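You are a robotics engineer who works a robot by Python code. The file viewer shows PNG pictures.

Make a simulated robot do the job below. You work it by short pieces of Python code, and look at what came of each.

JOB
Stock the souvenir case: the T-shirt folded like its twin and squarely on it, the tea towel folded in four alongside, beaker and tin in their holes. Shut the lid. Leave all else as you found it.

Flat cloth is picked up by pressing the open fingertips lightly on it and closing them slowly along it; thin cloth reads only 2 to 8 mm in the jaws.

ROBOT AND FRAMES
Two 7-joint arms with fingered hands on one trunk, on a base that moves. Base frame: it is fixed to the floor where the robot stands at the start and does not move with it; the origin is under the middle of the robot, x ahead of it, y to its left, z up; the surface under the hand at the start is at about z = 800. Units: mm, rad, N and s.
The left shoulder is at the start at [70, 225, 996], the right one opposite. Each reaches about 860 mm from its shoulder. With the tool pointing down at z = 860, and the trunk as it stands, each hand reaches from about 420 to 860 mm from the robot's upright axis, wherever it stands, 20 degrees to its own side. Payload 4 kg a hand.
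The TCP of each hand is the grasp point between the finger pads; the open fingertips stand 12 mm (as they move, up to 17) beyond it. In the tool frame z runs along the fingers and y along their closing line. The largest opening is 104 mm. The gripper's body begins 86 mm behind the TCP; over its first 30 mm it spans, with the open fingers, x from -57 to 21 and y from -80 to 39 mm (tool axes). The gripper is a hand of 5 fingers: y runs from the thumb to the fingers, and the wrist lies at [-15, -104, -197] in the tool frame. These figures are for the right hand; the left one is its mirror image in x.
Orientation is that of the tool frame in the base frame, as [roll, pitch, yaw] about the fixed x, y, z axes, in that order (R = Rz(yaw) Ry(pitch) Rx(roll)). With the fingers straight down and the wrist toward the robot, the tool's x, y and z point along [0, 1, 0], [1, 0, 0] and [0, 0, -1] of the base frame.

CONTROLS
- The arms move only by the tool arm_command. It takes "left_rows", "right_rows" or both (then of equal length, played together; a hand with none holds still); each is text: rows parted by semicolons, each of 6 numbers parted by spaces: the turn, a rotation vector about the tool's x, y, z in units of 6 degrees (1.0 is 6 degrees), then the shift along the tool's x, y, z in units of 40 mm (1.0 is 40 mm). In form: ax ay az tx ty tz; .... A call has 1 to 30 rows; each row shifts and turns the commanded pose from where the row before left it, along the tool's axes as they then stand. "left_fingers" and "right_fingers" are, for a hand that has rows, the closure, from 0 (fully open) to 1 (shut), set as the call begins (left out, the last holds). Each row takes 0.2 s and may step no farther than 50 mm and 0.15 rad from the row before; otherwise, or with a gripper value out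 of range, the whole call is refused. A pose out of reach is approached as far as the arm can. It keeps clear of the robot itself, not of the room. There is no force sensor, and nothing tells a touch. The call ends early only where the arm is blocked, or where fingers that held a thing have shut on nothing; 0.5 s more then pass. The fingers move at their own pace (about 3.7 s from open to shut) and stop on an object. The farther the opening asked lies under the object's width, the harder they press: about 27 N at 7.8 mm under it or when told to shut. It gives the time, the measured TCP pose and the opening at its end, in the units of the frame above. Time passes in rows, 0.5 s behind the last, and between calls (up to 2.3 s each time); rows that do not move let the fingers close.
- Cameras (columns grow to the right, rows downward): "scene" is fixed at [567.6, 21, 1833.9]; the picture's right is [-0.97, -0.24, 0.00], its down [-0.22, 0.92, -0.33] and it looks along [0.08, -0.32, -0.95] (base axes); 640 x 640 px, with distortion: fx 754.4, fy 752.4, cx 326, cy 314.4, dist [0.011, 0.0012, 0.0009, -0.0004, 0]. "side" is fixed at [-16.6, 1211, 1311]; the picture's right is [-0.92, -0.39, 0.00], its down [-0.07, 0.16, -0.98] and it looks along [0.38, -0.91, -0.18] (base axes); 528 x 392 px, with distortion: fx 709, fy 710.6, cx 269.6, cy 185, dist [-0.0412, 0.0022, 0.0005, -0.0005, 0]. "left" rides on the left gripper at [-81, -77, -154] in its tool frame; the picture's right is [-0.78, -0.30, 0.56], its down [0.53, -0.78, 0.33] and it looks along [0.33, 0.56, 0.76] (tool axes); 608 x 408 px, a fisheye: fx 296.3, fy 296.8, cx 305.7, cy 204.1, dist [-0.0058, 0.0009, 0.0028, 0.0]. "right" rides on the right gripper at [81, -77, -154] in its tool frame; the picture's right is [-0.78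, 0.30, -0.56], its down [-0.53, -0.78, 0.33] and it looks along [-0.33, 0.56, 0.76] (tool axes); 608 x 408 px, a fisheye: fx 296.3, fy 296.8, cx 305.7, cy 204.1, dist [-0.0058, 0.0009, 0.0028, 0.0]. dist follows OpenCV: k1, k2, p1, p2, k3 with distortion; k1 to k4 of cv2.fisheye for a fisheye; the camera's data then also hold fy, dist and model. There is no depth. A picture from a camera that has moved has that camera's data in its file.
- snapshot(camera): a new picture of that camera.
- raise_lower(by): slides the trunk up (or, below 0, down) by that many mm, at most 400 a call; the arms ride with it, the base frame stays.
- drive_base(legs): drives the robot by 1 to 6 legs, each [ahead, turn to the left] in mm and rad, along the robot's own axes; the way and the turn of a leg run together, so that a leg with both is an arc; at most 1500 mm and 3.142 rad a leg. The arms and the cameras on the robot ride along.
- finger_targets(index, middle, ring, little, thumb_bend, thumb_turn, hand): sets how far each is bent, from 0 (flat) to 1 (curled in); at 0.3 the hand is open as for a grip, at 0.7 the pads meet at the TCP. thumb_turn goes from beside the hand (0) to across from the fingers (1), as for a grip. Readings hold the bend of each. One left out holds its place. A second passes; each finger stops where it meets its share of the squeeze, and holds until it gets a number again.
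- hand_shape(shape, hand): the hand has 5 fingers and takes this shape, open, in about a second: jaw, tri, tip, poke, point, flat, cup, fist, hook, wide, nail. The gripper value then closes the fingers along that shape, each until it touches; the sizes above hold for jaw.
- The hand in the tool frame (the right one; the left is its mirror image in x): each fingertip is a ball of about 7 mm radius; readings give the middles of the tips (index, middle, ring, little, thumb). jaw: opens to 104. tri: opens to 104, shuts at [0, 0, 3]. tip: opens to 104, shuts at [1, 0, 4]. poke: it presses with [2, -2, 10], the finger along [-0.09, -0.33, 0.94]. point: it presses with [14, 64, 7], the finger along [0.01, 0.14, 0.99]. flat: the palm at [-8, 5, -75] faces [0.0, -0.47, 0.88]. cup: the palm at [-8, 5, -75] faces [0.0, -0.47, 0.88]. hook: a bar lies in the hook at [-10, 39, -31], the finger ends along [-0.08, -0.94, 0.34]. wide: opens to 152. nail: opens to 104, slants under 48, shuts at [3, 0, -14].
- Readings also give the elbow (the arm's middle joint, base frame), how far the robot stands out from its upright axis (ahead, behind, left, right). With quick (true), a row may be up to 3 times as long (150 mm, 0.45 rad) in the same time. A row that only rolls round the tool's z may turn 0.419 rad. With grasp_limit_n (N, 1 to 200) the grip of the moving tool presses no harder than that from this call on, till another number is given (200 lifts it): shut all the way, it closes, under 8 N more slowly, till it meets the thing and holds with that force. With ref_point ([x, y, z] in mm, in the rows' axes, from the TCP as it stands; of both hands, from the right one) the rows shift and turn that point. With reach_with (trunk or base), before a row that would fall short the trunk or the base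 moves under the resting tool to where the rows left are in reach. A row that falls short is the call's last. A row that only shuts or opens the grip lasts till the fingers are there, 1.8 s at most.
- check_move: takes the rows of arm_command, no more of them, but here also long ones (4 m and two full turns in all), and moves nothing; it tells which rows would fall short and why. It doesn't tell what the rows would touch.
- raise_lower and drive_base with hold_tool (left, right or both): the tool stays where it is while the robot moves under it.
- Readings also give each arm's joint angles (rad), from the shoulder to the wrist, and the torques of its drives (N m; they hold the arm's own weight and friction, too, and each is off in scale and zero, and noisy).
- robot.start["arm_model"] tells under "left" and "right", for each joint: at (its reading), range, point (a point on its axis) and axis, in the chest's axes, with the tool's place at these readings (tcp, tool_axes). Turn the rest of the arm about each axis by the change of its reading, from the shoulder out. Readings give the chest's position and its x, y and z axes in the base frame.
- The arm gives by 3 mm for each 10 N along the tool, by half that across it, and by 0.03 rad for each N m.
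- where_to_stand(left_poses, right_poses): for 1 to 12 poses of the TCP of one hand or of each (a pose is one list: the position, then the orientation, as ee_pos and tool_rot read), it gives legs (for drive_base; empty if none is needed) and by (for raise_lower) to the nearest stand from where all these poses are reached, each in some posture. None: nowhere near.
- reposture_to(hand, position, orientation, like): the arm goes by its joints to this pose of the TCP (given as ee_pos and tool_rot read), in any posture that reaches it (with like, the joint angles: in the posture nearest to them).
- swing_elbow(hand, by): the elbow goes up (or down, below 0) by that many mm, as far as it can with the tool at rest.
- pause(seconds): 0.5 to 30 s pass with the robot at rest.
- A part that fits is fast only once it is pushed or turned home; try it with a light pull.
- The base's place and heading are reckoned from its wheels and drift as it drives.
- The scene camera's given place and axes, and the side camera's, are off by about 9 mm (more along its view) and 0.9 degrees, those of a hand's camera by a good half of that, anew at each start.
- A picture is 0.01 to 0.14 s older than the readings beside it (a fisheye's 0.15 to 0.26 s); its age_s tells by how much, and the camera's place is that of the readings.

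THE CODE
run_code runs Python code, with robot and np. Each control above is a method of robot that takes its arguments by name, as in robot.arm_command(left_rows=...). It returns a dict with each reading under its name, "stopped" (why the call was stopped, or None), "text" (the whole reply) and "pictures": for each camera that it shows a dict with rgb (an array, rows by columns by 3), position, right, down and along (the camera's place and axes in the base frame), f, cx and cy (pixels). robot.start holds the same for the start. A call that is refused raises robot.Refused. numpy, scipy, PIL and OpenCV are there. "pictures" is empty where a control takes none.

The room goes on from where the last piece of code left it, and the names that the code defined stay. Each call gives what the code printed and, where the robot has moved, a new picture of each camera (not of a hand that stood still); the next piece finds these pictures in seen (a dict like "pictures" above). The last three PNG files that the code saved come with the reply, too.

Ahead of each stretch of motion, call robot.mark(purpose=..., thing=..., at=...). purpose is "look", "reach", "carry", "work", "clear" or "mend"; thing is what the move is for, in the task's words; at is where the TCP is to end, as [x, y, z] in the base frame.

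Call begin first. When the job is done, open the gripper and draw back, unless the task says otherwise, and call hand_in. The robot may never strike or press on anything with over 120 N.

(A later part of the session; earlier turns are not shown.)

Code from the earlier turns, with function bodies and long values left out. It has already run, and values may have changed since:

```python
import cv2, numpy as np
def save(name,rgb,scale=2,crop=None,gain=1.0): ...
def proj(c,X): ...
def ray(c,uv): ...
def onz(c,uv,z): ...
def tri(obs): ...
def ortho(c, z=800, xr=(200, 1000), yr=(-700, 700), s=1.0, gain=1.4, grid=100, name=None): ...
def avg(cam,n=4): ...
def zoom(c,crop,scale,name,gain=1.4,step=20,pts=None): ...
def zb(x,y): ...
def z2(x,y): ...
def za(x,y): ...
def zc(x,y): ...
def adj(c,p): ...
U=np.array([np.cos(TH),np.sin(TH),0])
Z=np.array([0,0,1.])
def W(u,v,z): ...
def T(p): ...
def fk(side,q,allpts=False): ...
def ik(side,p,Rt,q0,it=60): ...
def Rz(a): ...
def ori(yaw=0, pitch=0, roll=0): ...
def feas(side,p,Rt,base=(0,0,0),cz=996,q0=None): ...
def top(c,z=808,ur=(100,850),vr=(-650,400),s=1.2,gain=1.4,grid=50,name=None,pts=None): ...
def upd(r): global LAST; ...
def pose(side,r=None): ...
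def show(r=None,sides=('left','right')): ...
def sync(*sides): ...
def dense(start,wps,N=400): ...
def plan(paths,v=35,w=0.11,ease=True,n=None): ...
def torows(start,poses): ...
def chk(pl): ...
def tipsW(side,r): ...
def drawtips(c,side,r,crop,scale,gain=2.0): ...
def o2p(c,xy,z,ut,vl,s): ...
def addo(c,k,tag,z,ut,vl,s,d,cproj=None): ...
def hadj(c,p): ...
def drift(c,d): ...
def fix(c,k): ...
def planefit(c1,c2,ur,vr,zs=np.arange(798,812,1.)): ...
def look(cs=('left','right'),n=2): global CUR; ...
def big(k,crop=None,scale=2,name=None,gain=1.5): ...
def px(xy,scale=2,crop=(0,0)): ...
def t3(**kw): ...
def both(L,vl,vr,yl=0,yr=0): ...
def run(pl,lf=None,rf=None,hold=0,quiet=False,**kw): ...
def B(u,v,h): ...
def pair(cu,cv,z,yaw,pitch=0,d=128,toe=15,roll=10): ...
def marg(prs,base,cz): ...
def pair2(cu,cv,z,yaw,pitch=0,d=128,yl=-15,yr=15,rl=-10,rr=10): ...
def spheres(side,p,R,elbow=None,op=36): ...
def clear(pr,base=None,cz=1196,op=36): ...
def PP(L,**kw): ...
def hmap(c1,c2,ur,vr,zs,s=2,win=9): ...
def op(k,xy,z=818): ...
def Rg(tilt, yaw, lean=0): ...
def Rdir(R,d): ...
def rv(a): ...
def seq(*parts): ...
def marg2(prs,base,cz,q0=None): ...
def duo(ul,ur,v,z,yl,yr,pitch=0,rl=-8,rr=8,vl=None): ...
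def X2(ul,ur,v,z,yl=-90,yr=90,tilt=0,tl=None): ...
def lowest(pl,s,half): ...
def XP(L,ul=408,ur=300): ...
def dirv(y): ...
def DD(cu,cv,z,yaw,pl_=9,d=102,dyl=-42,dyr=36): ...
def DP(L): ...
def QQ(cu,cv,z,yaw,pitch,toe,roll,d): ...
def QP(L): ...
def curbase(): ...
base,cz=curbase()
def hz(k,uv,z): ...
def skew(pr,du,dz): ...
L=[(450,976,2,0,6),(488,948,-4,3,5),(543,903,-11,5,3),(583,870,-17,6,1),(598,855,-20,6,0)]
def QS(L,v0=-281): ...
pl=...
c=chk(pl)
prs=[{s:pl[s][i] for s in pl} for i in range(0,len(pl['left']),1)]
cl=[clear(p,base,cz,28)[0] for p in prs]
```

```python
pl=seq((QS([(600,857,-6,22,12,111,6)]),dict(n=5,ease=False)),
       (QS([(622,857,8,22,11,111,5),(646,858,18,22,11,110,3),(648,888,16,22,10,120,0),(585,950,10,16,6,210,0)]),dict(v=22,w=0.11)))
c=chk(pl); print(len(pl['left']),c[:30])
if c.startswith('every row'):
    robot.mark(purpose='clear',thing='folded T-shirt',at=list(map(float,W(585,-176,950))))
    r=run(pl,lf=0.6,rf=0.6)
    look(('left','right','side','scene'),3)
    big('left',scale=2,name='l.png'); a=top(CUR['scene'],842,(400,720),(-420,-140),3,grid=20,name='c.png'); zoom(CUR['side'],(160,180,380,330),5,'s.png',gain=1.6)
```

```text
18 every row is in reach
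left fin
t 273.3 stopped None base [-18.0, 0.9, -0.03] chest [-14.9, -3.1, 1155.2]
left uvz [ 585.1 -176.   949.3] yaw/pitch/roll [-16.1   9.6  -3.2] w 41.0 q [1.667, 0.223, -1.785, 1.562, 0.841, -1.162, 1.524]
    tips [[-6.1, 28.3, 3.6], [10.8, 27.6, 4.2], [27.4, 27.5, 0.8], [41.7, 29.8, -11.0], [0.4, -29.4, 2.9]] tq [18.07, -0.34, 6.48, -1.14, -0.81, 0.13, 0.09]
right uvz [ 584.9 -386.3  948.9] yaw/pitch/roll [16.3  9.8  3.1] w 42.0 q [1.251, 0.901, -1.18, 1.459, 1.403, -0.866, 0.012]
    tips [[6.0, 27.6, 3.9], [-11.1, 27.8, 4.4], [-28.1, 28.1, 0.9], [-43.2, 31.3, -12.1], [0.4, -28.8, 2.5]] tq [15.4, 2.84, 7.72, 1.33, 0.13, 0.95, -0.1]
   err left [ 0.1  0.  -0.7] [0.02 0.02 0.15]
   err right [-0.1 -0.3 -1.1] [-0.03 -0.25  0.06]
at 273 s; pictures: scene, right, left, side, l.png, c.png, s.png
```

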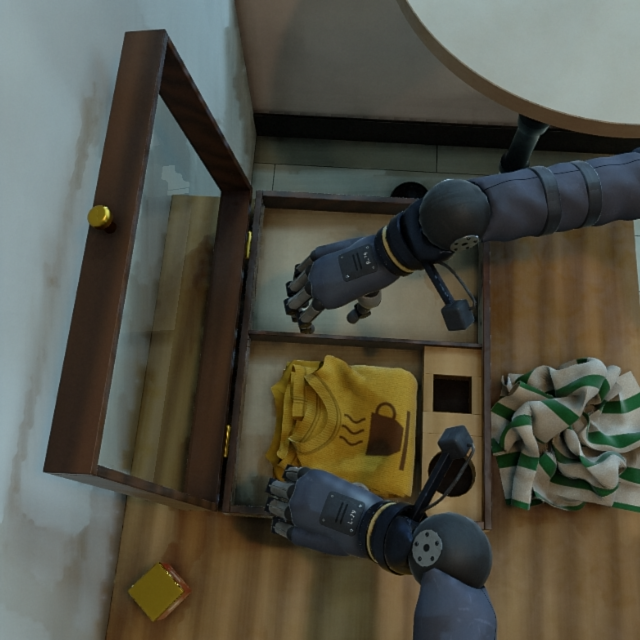

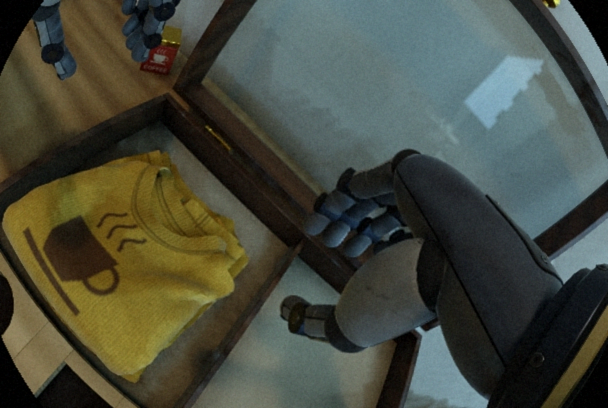

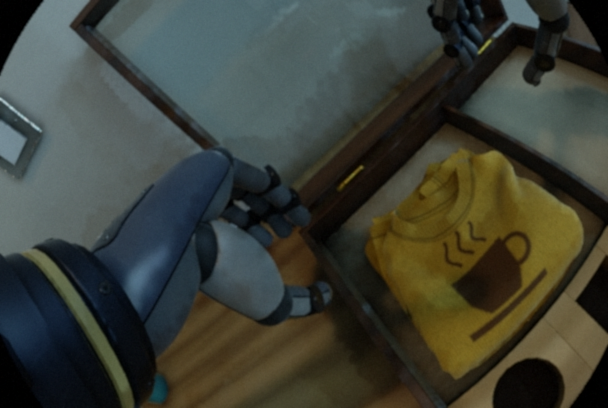

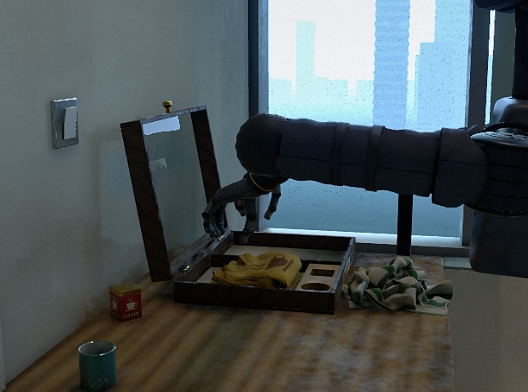

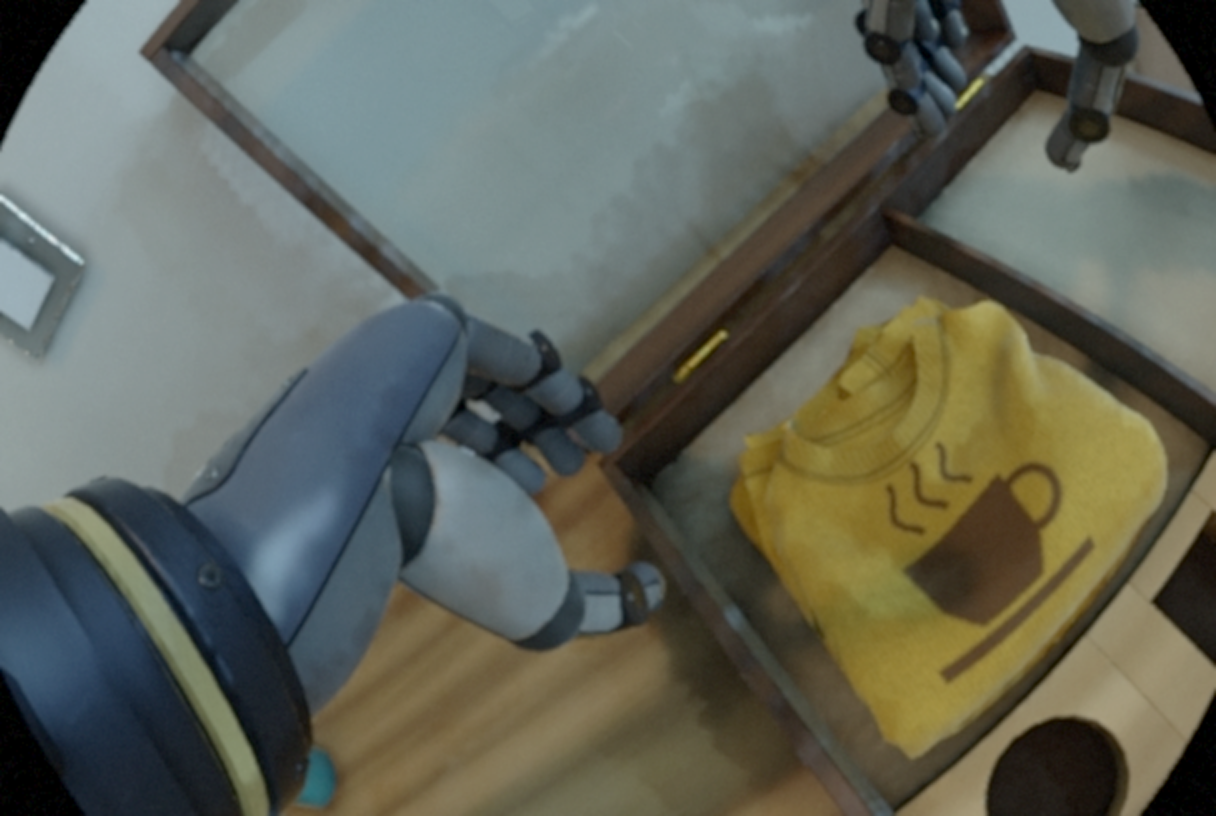

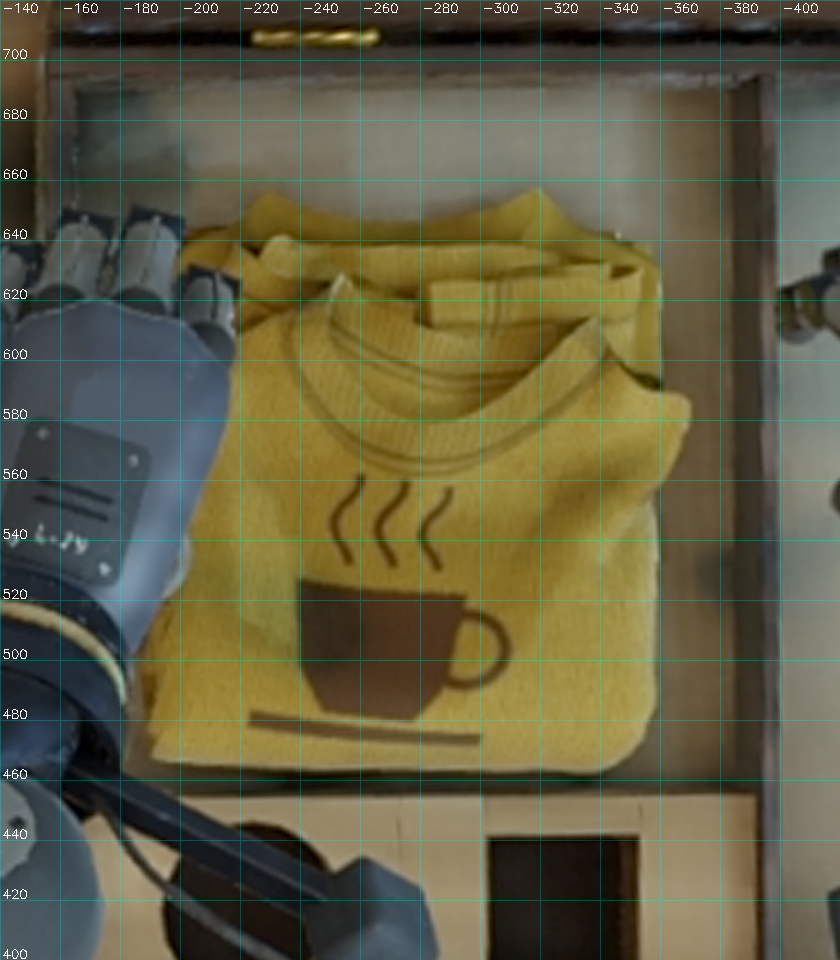

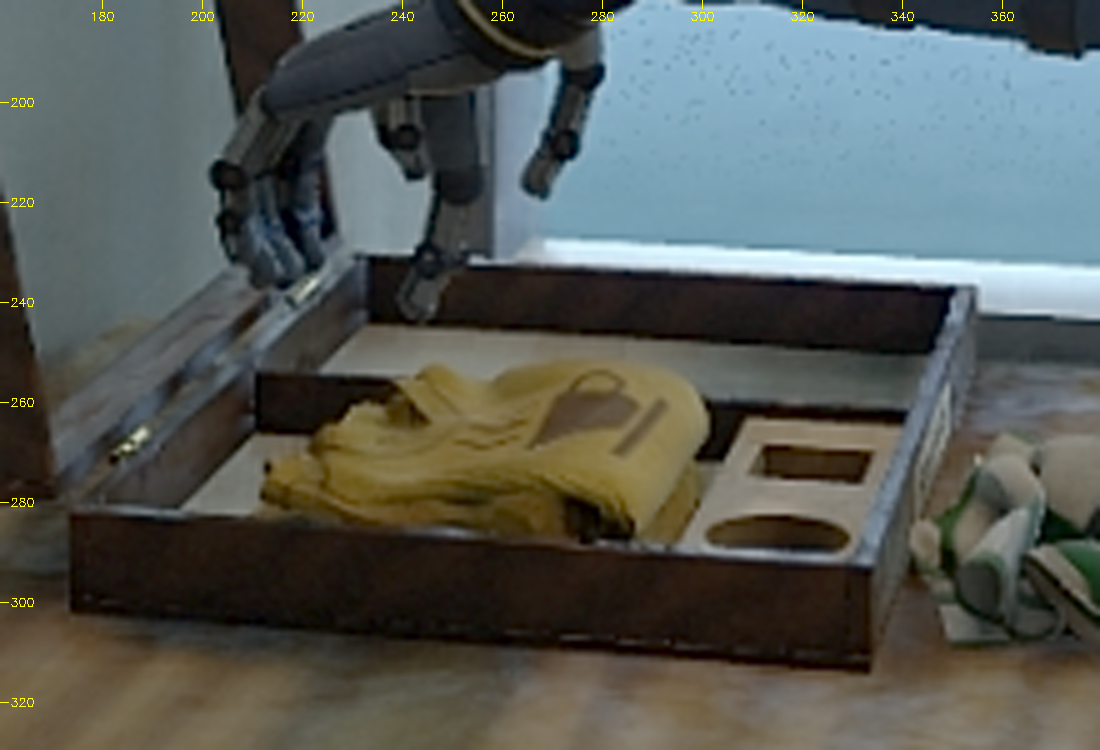

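```python
look(('left','right','side','scene'),5)
zoom(CUR['left'],(350,130,600,390),4,'l.png',gain=1.6)
zoom(CUR['right'],(0,130,270,400),4,'r.png',gain=1.6)
zoom(CUR['scene'],(255,345,430,505),6,'c.png',gain=1.5)
```

```text
at 273 s; pictures: l.png, r.png, c.png
```

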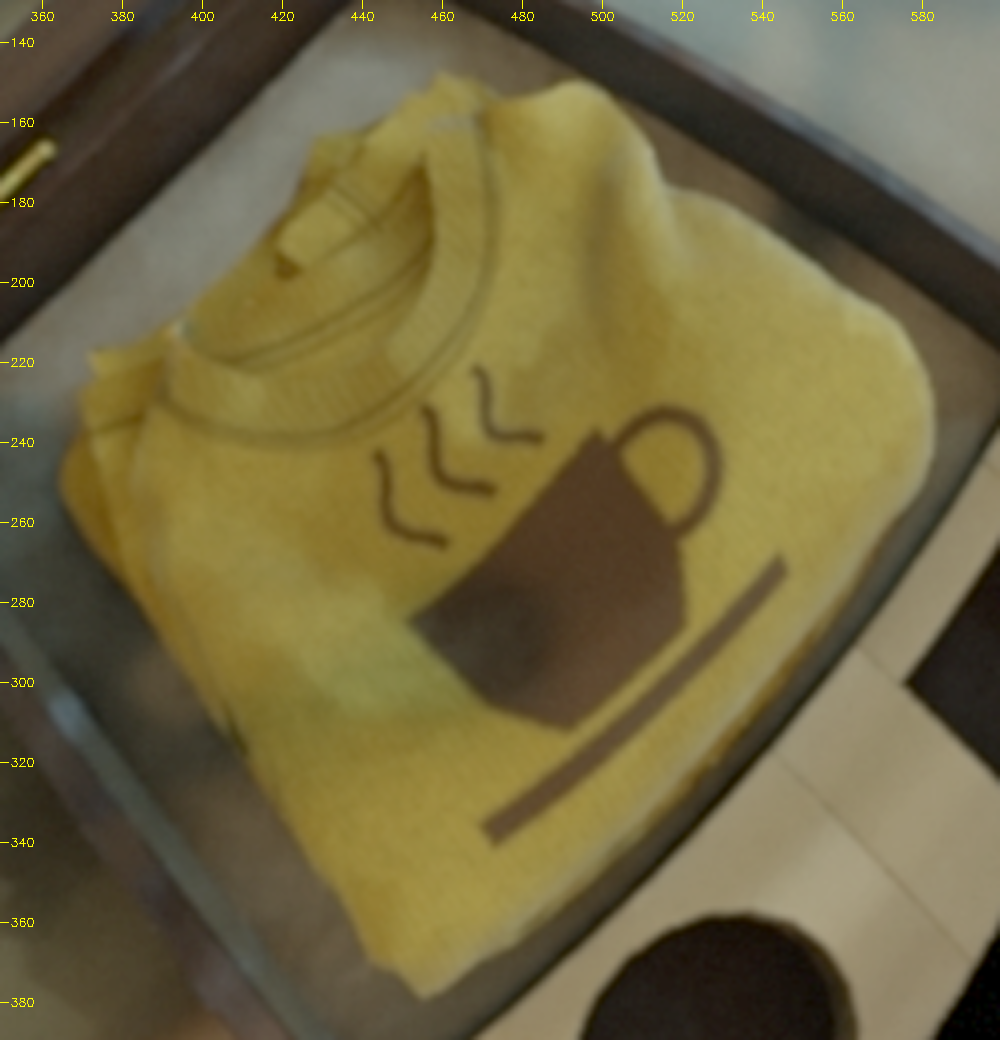

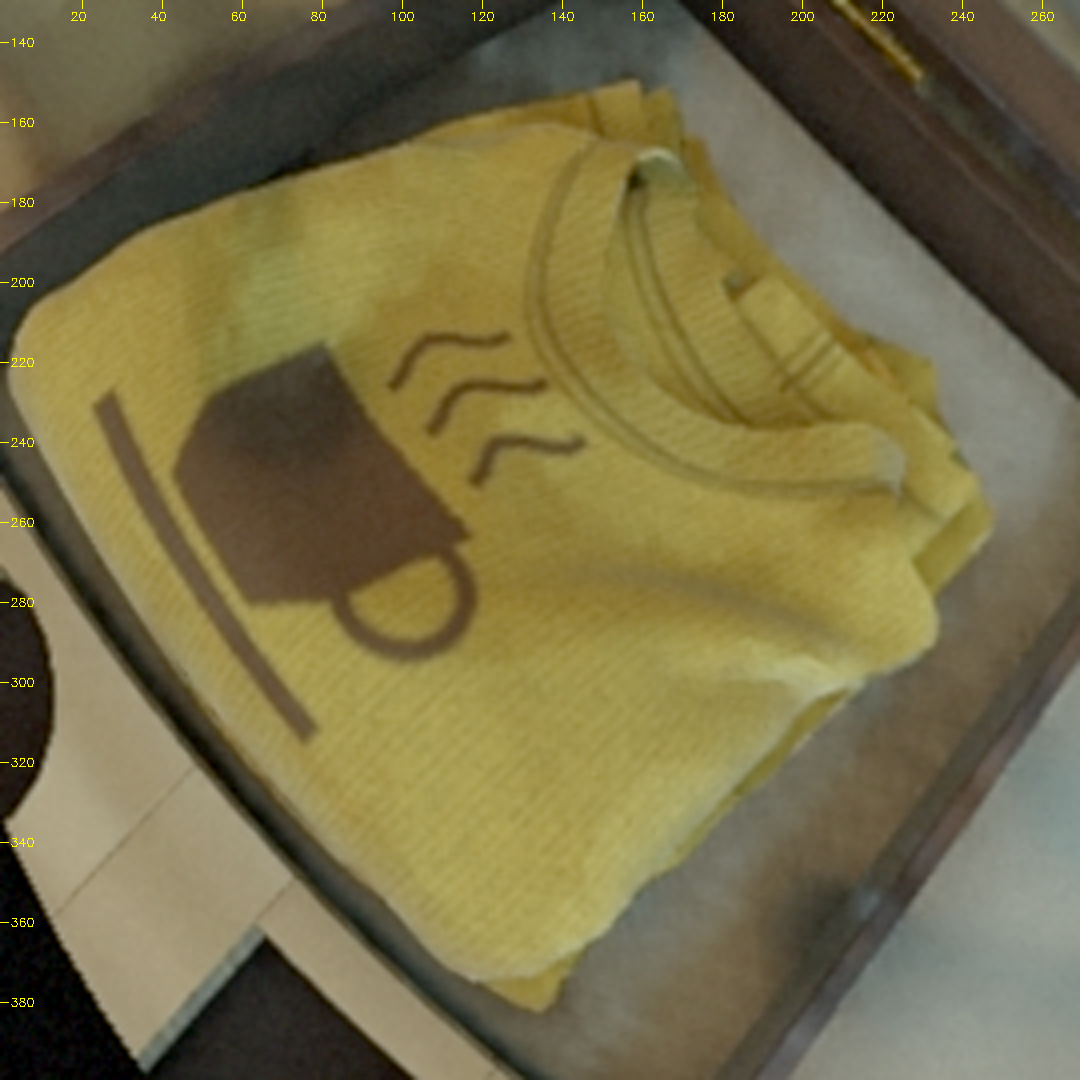

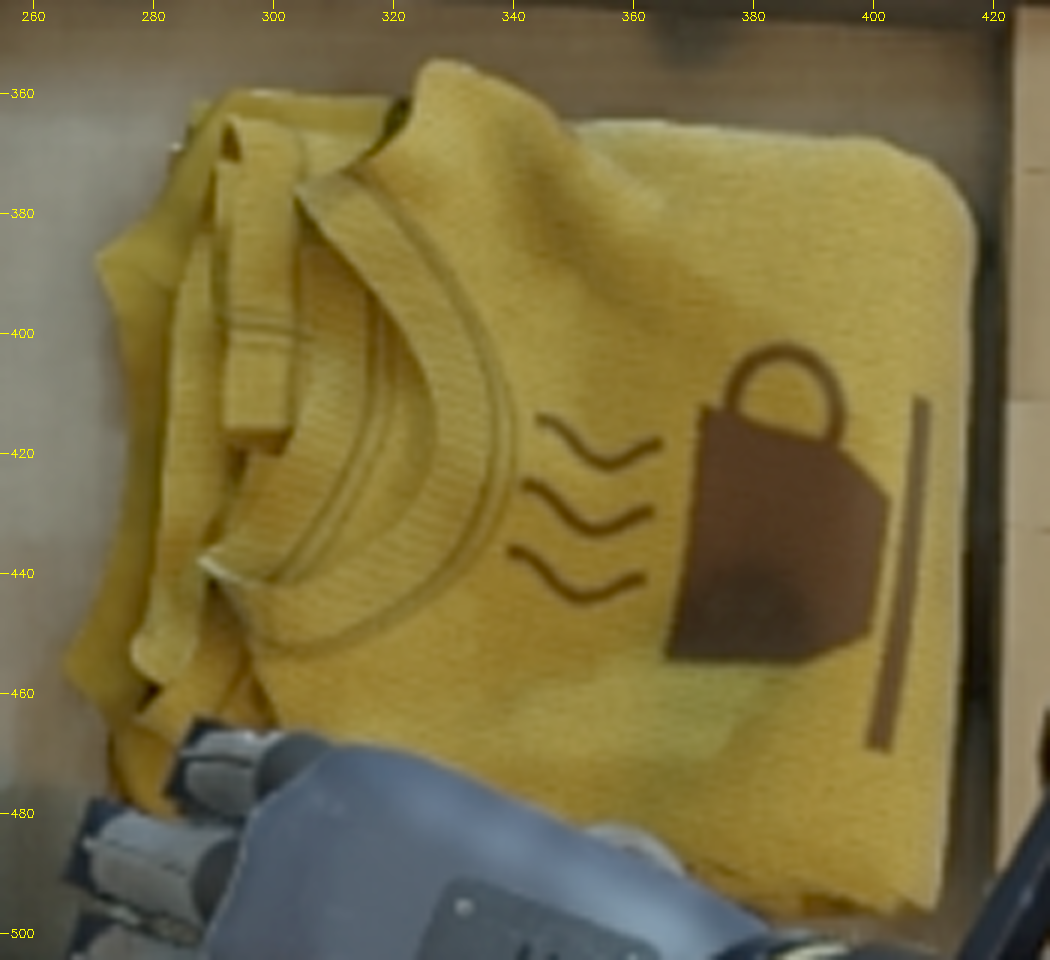

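```python
Lp=lambda x,y: px((x,y),4,(350,130)); Rp=lambda x,y: px((x,y),4,(0,130)); Sp=lambda x,y: px((x,y),6,(255,345))
pts={'saucer L':(Lp(488,835),Rp(102,397),Sp(878,749)),'saucer R':(Lp(785,562),Rp(310,735),Sp(922,398)),
'cup TL':(Lp(410,622),Rp(325,343),Sp(666,658)),'cup TR':(Lp(597,430),Rp(470,538),Sp(702,405)),
'steam1 top':(Lp(378,454),Rp(507,338),Sp(510,551)),'steam3 top':(Lp(477,369),Rp(583,442),Sp(541,419)),
'collar L':(Lp(178,328),Rp(660,152),Sp(202,561)),'collar R':(Lp(435,122),Rp(895,432),Sp(300,189)),
'collar R base':(Lp(482,112),Rp(900,488),Sp(355,172)),
'shoulder R':(Lp(585,85),Rp(935,635),Sp(432,62)),'flap corner':(Lp(280,238),Rp(755,285),Sp(226,430)),
'hem corner R':(Lp(443,74),Rp(978,478),Sp(228,117)),'twin collar R':(Lp(313,140),Rp(933,358),Sp(96,257))}
for k,(a,b,c_) in pts.items(): print(k,*t3(left=a,right=b,scene=c_))
print('hem corner L',*t3(left=Lp(92,352),right=Rp(638,82)))
print('collar L base',*t3(left=Lp(160,395),right=Rp(595,142)))
print('shoulder L',*t3(left=Lp(130,470),right=Rp(540,125)))
```

```text
saucer L [ 483. -221.  864.] [1.0, 0.2, 0.9]
saucer R [ 476. -296.  866.] [1.0, 0.5, 1.1]
cup TL [ 528. -238.  857.] [0.8, 0.6, 1.1]
cup TR [ 523. -291.  868.] [0.8, 0.4, 1.1]
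steam1 top [ 562. -260.  852.] [0.7, 0.5, 1.2]
steam3 top [ 558. -288.  855.] [0.5, 1.0, 1.5]
collar L [ 624. -249.  855.] [1.3, 3.7, 3.7]
collar R [ 613. -334.  855.] [1.4, 1.3, 0.7]
collar R base [ 602. -341.  857.] [0.5, 2.1, 2.4]
shoulder R [ 587. -369.  850.] [1.7, 1.8, 1.5]
flap corner [ 625. -284.  845.] [3.1, 2.4, 2.1]
hem corner R [ 631. -355.  838.] [0.6, 0.5, 0.6]
twin collar R [ 660. -325.  821.] [1.0, 1.3, 0.7]
hem corner L [ 628. -230.  863.] [1.8, 1.8]
collar L base [ 611. -235.  856.] [0.9, 0.9]
shoulder L [ 609. -218.  844.] [0.5, 0.5]
at 273 s; pictures: none, as the robot has not moved
```

```python
Ra=ori(16,-12)
pl=seq(({'left':[(W(575,-120,945),ori(-22,8)),(W(572,-105,940),ori(-24,8)),(W(572,-105,940),ori(-24,8))],
         'right':[(W(555,-320,915),ori(16,-3)),(W(543,-281,882),Ra),(W(543,-281,858),Ra)]},dict(v=26,w=0.11)),
       ({'left':[(W(572,-105,940),ori(-24,8))],'right':[(W(577,-268,858),Ra)]},dict(n=6,ease=False)))
c=chk(pl); print(len(pl['left']),c[:30])
prs=[{s:pl[s][i] for s in pl} for i in range(0,len(pl['left']),1)]
cl=[clear(p,base,cz,28)[0] for p in prs]; print(cl, marg(prs[::3],base,cz).round(2))
if c.startswith('every row') and min(cl)>12:
    robot.mark(purpose='work',thing='T-shirt: smooth its top layer toward the collar',at=list(map(float,W(577,-268,858))))
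    r=run(pl)
    look(('left','right','side','scene'),3)
    big('left',scale=2,name='l.png'); a=top(CUR['scene'],848,(400,720),(-420,-140),3,grid=20,name='c.png'); big('right',scale=2,name='r.png')
```

```text
15 every row is in reach
left fin
[73, 70, 65, 56, 47, 36, 33, 40, 45, 46, 46, 47, 48, 50, 52] [0.65 1.06 0.77 0.95 0.75 0.81 0.75 0.85 0.75 0.86]
t 276.6 stopped None base [-18.0, 0.9, -0.03] chest [-14.8, -2.8, 1151.3]
left uvz [ 572.  -105.   939.4] yaw/pitch/roll [-23.9   7.7  -0.1] w 41.0 q [1.709, 0.442, -1.834, 1.777, 0.864, -1.082, 1.393]
    tips [[-6.1, 28.3, 3.6], [10.8, 27.6, 4.2], [27.4, 27.5, 0.8], [41.7, 29.8, -11.0], [0.4, -29.4, 2.9]] tq [17.45, 0.3, 6.36, -0.96, -0.72, 0.15, 0.07]
right uvz [ 577.5 -267.6  857.3] yaw/pitch/roll [ 16.1 -12.2   0.1] w 42.0 q [1.29, 0.548, -1.353, 1.337, 1.201, -1.162, 0.295]
    tips [[6.0, 27.6, 3.9], [-11.1, 27.8, 4.4], [-28.1, 28.1, 0.9], [-43.2, 31.3, -12.1], [0.4, -28.8, 2.5]] tq [17.34, 0.77, 7.0, 1.74, -0.24, 0.74, -0.03]
   err left [ 0.  -0.  -0.6] [-0.04  0.31  0.1 ]
   err right [ 0.5  0.4 -0.7] [0.02 0.21 0.1 ]
at 277 s; pictures: scene, right, left, side, l.png, c.png, r.png
```

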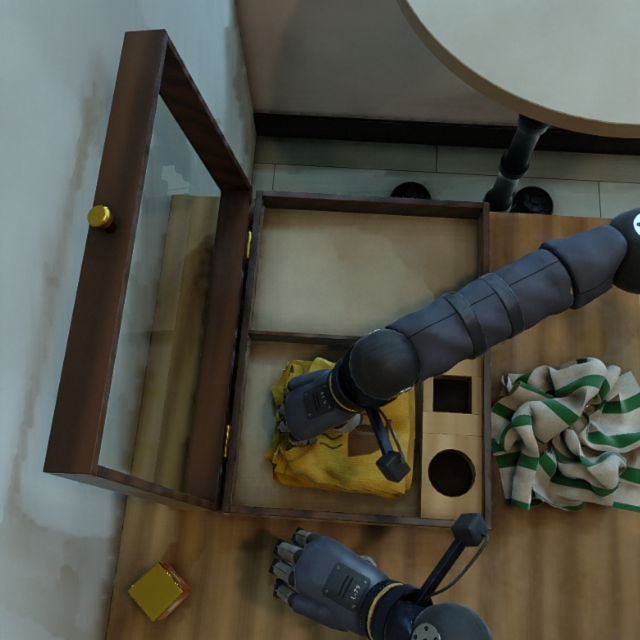

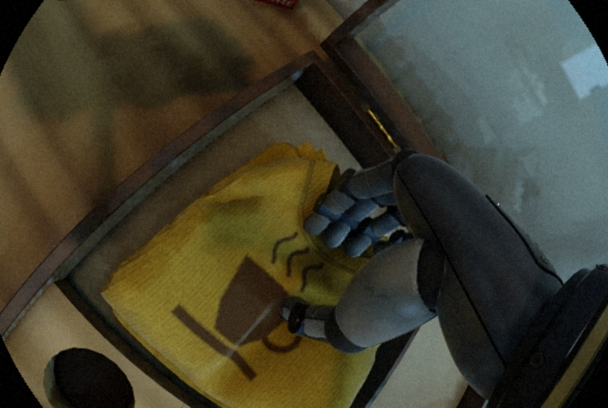

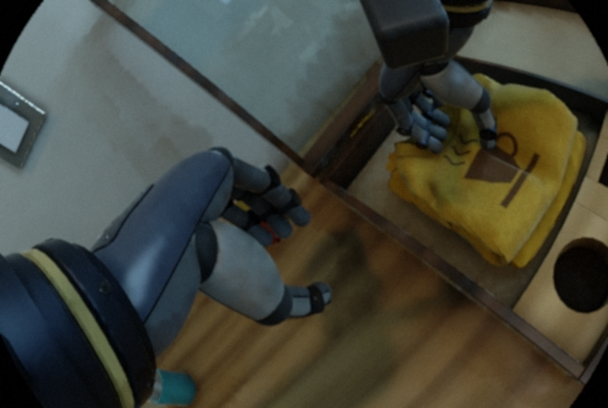

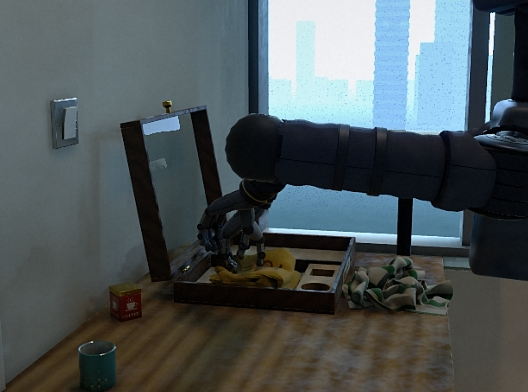

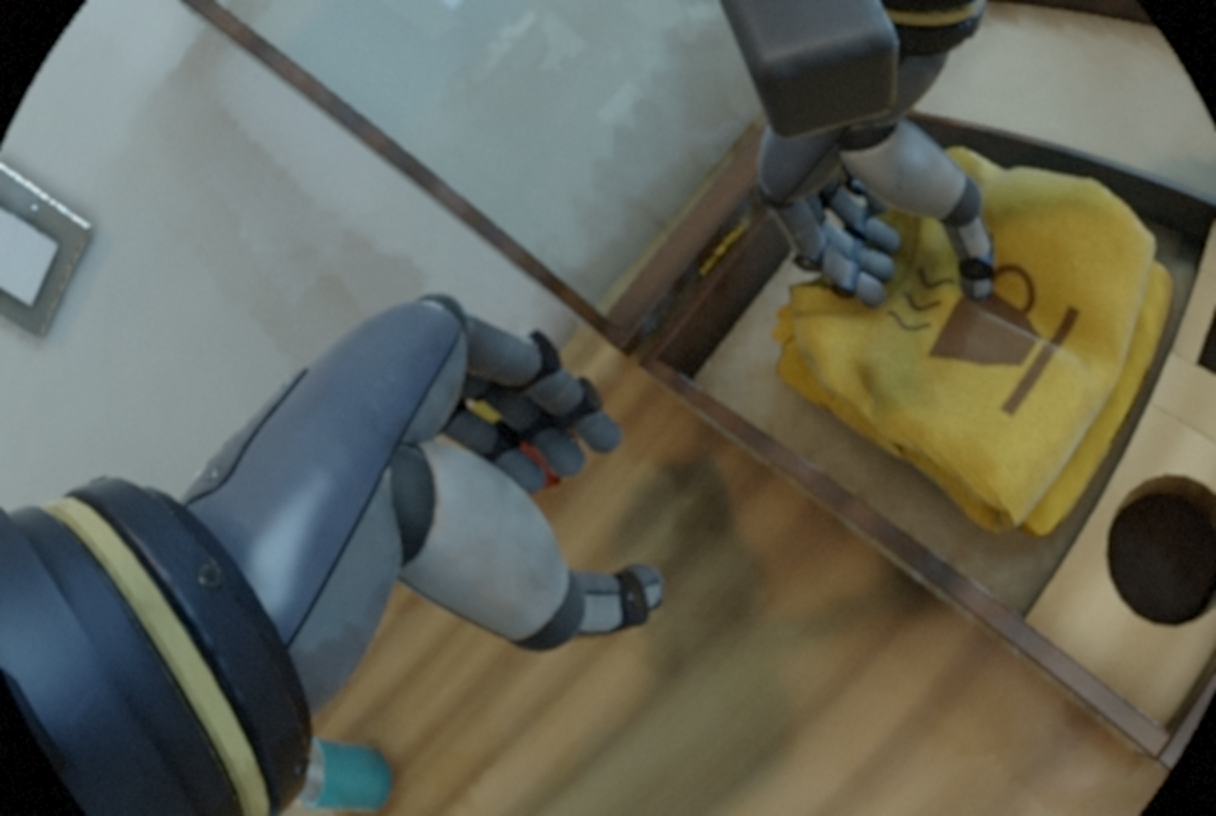

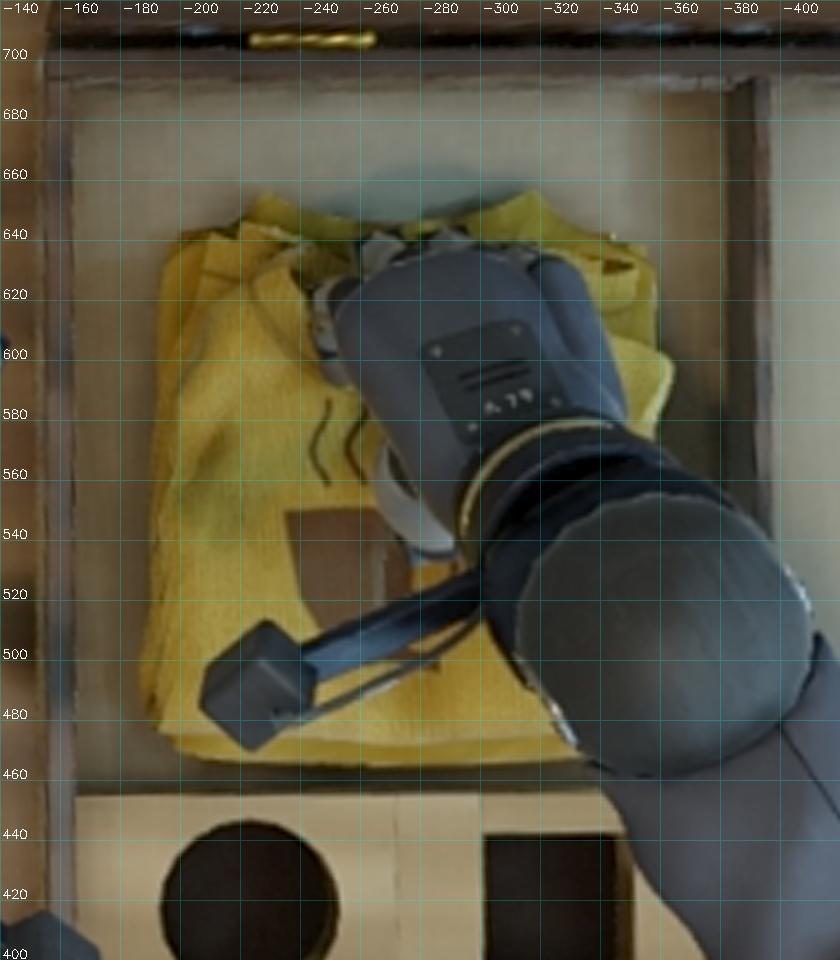

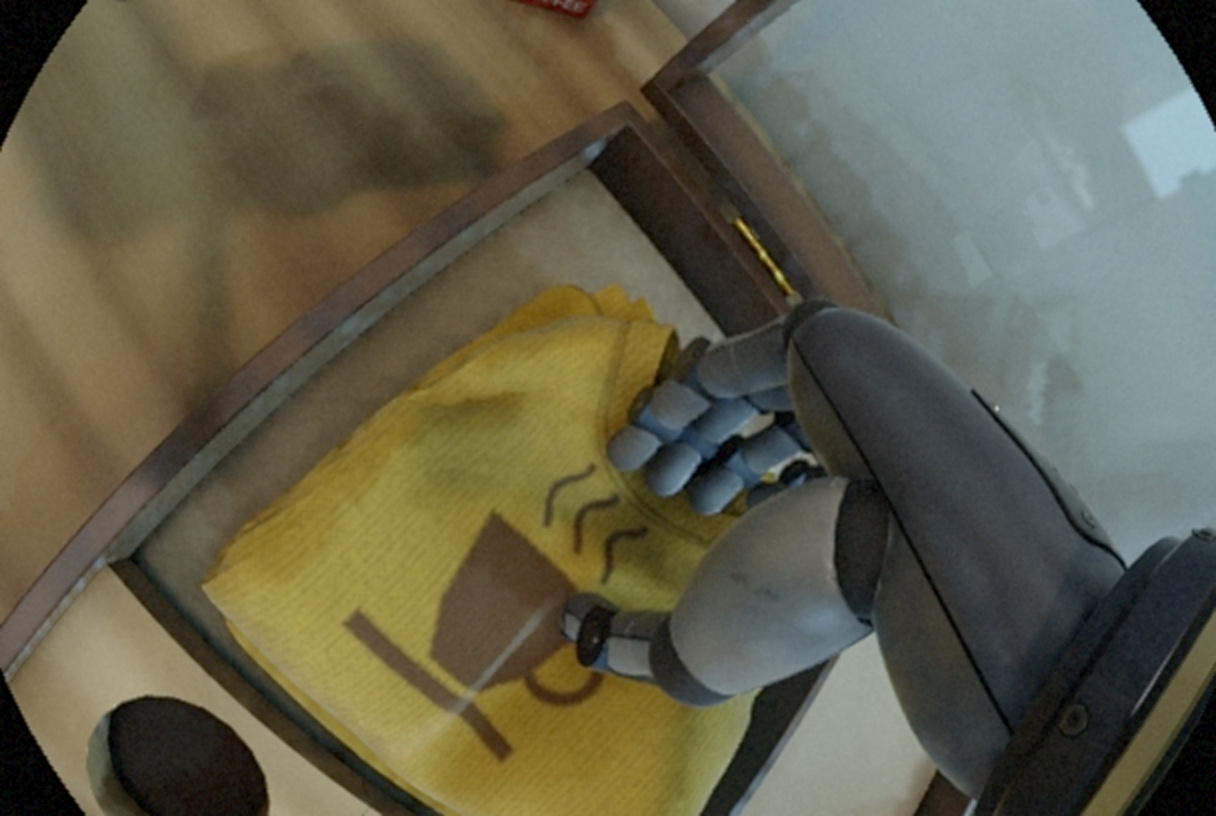

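```python
pl=plan({'left':[(W(570,-103,945),ori(-24,8)),(W(520,-80,990),ori(-20,5))],'right':[(W(578,-268,900),ori(16,-8)),(W(480,-420,1010),ori(20,0))]},v=36,w=0.11)
c=chk(pl); print(len(pl['left']),c[:30])
prs=[{s:pl[s][i] for s in pl} for i in range(0,len(pl['left']),1)]
cl=[clear(p,base,cz,28)[0] for p in prs]; print(cl, marg(prs[::3],base,cz).round(2))
if c.startswith('every row') and min(cl)>12:
    robot.mark(purpose='clear',thing='folded T-shirt',at=list(map(float,W(480,-420,1010))))
    r=run(pl)
    look(('left','right','side','scene'),4)
    big('left',scale=2,name='l.png'); a=top(CUR['scene'],848,(400,720),(-420,-140),3,grid=20,name='c.png'); big('right',scale=2,name='r.png')
```

```text
10 every row is in reach
left fin
[46, 38, 35, 41, 55, 78, 107, 143, 176, 194] [0.75 0.85 0.71 0.82 0.64 0.82 0.56 0.83]
t 279.2 stopped None base [-18.0, 0.9, -0.03] chest [-14.8, -3.2, 1152.0]
left uvz [520.9 -80.3 989.6] yaw/pitch/roll [-20.1   5.2  -0. ] w 41.0 q [1.822, 0.503, -1.777, 1.97, 0.998, -1.265, 1.471]
    tips [[-6.1, 28.3, 3.6], [10.8, 27.6, 4.2], [27.4, 27.5, 0.8], [41.7, 29.8, -11.0], [0.4, -29.4, 2.9]] tq [15.46, -0.64, 5.87, -2.23, -0.74, 0.05, 0.14]
right uvz [ 480.  -420.5 1009.2] yaw/pitch/roll [20.2  0.1 -0. ] w 42.0 q [1.377, 1.133, -1.15, 1.707, 1.529, -1.176, -0.014]
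    tips [[6.0, 27.6, 3.9], [-11.1, 27.8, 4.4], [-28.1, 28.1, 0.9], [-43.2, 31.3, -12.1], [0.4, -28.8, 2.5]] tq [13.05, 1.35, 7.63, 0.38, 0.05, 0.66, -0.02]
   err left [ 0.9 -0.3 -0.4] [-0.03 -0.19 -0.11]
   err right [ 0.  -0.5 -0.8] [ 0.05 -0.08  0.22]
at 279 s; pictures: scene, right, left, side, l.png, c.png, r.png
```

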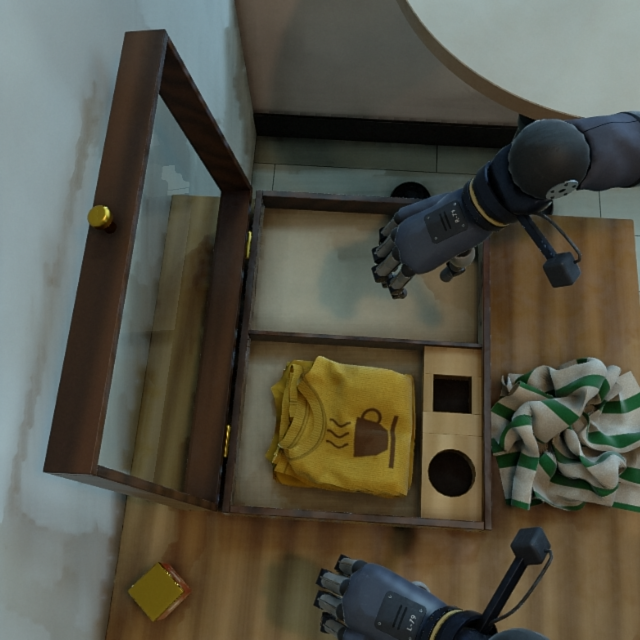

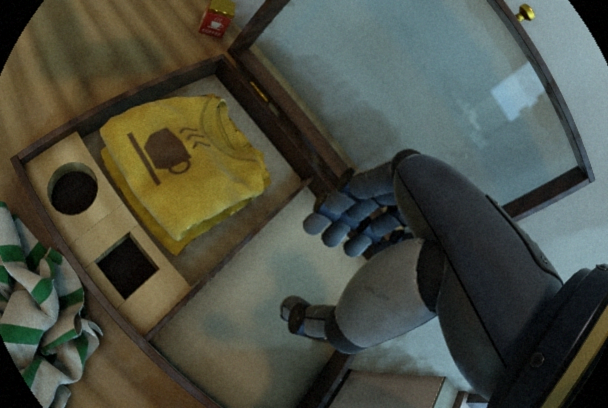

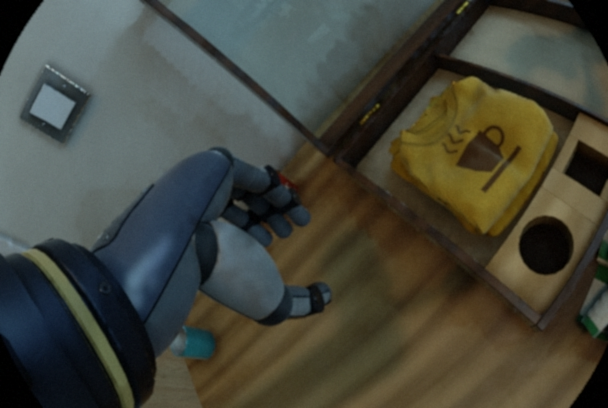

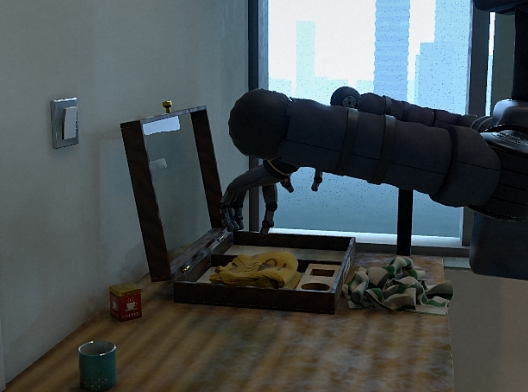

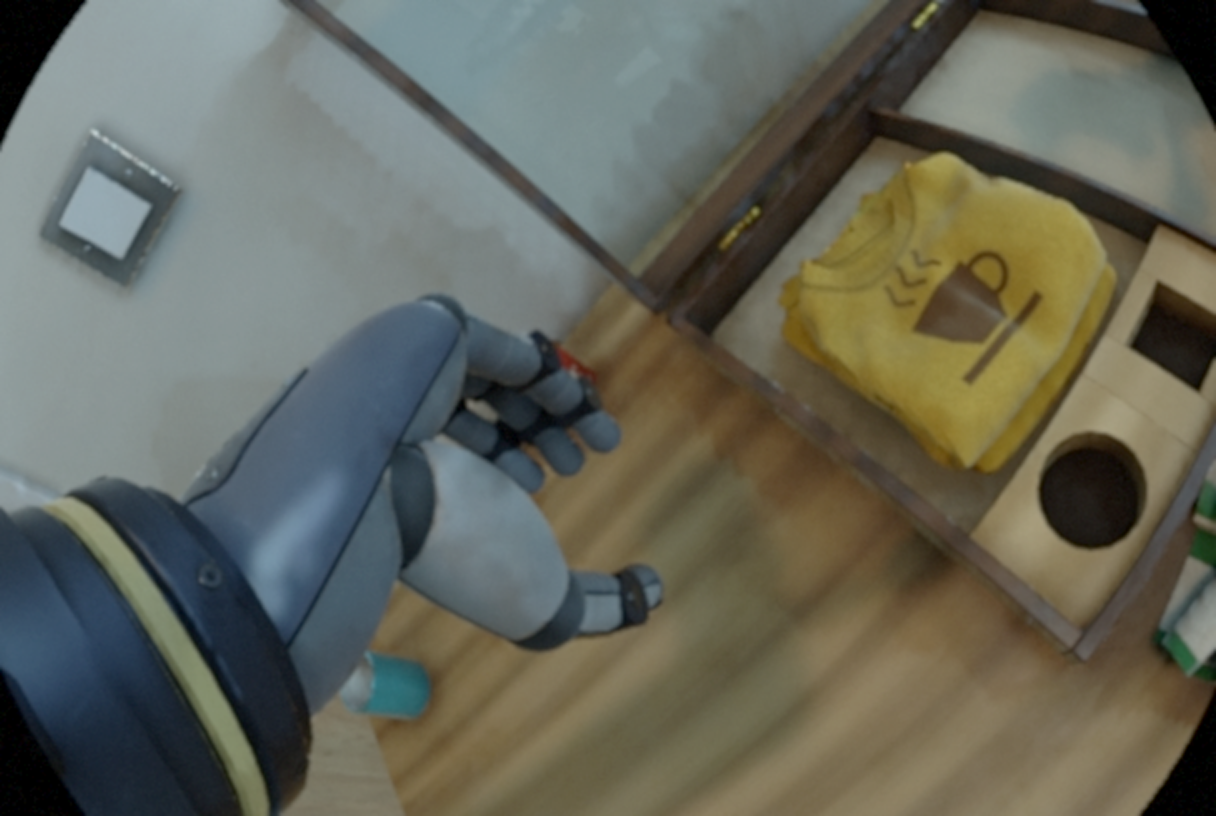

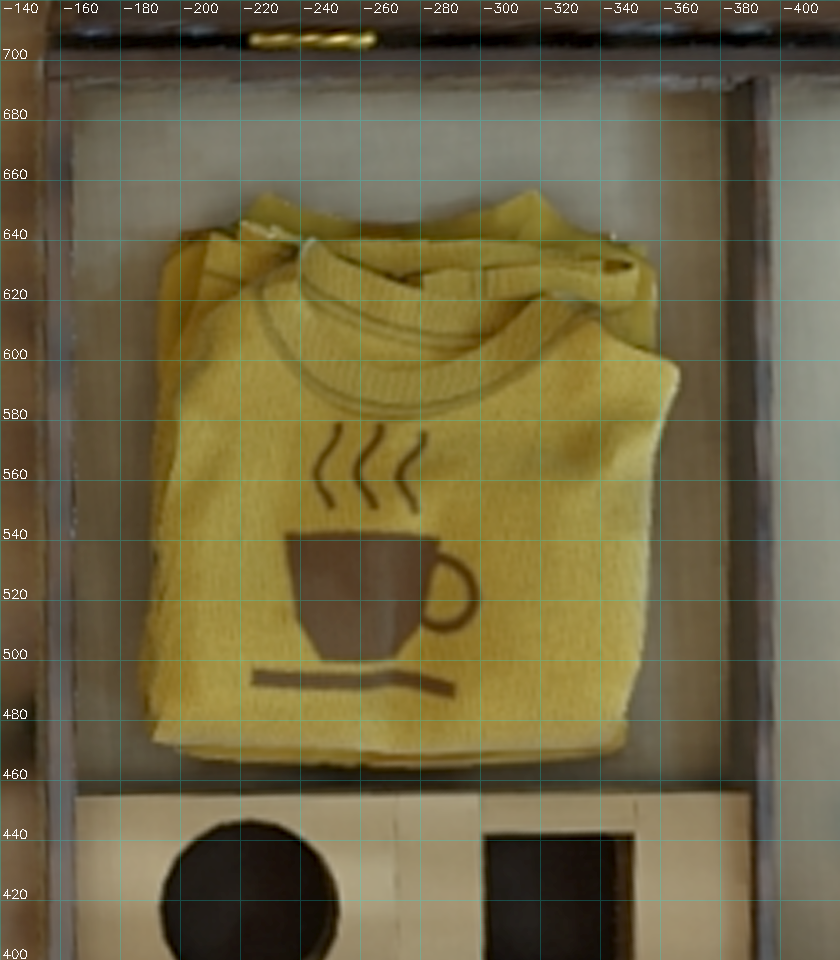

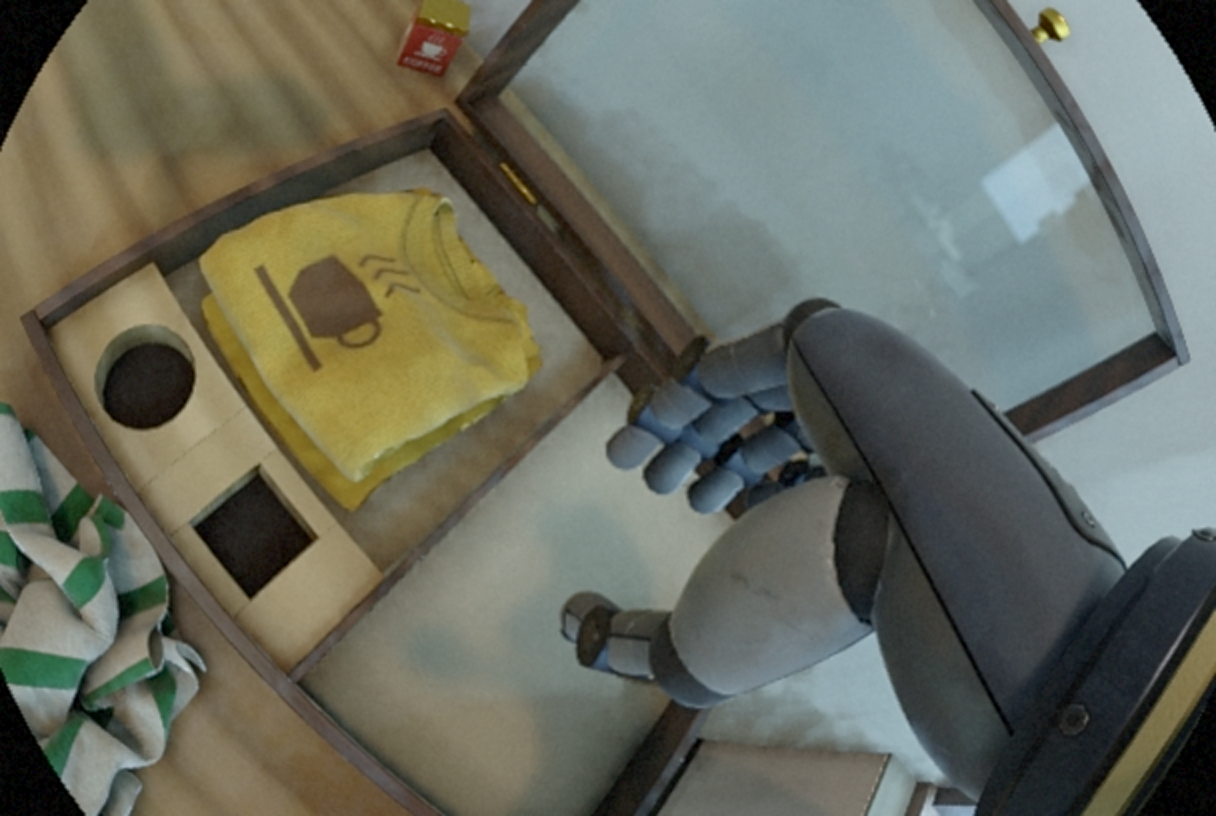

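```python
def stereo(cams,ur,vr,zs,s=1.0,win=9):
    ims=[]
    for z in zs:
        g=[top(CUR[k],z,ur,vr,s,grid=0).astype(np.float32) for k in cams]
        g=[(lambda x:(x-cv2.blur(x,(15,15))))(np.log(x.mean(2)+8)) for x in g]
        c=0
        for i in range(len(g)):
            for j in range(i):
                n=cv2.blur(g[i]*g[j],(win,win))/np.sqrt(cv2.blur(g[i]**2,(win,win))*cv2.blur(g[j]**2,(win,win))+1e-7); c=c+n
        ims.append(c)
    ims=np.array(ims); return np.array(zs)[ims.argmax(0)],ims.max(0)
print('saucer L',t3(left=px((967,380)),right=px((260,268)),scene=(391.5,467)))
print('saucer R',t3(left=px((1038,295)),right=px((318,368)),scene=(394.5,417)))
print('cup TL',t3(left=px((914,330)),right=px((336,255)),scene=(354,456)))
print('cup TR',t3(left=px((966,262)),right=px((384,318)),scene=(357.5,418.5)))
zoom(CUR['side'],(180,230,470,330),4,'s.png',gain=1.6)
zoom(CUR['scene'],(480,340,640,525),6,'c.png',gain=1.5)
```

```text
saucer L (array([ 496., -223.,  867.]), [1.1, 1.2, 2.0])
saucer R (array([ 493., -289.,  860.]), [1.2, 0.9, 1.9])
cup TL (array([ 543., -235.,  858.]), [0.5, 1.5, 1.8])
cup TR (array([ 540., -285.,  861.]), [2.1, 2.4, 3.6])
at 279 s; pictures: s.png, c.png
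```

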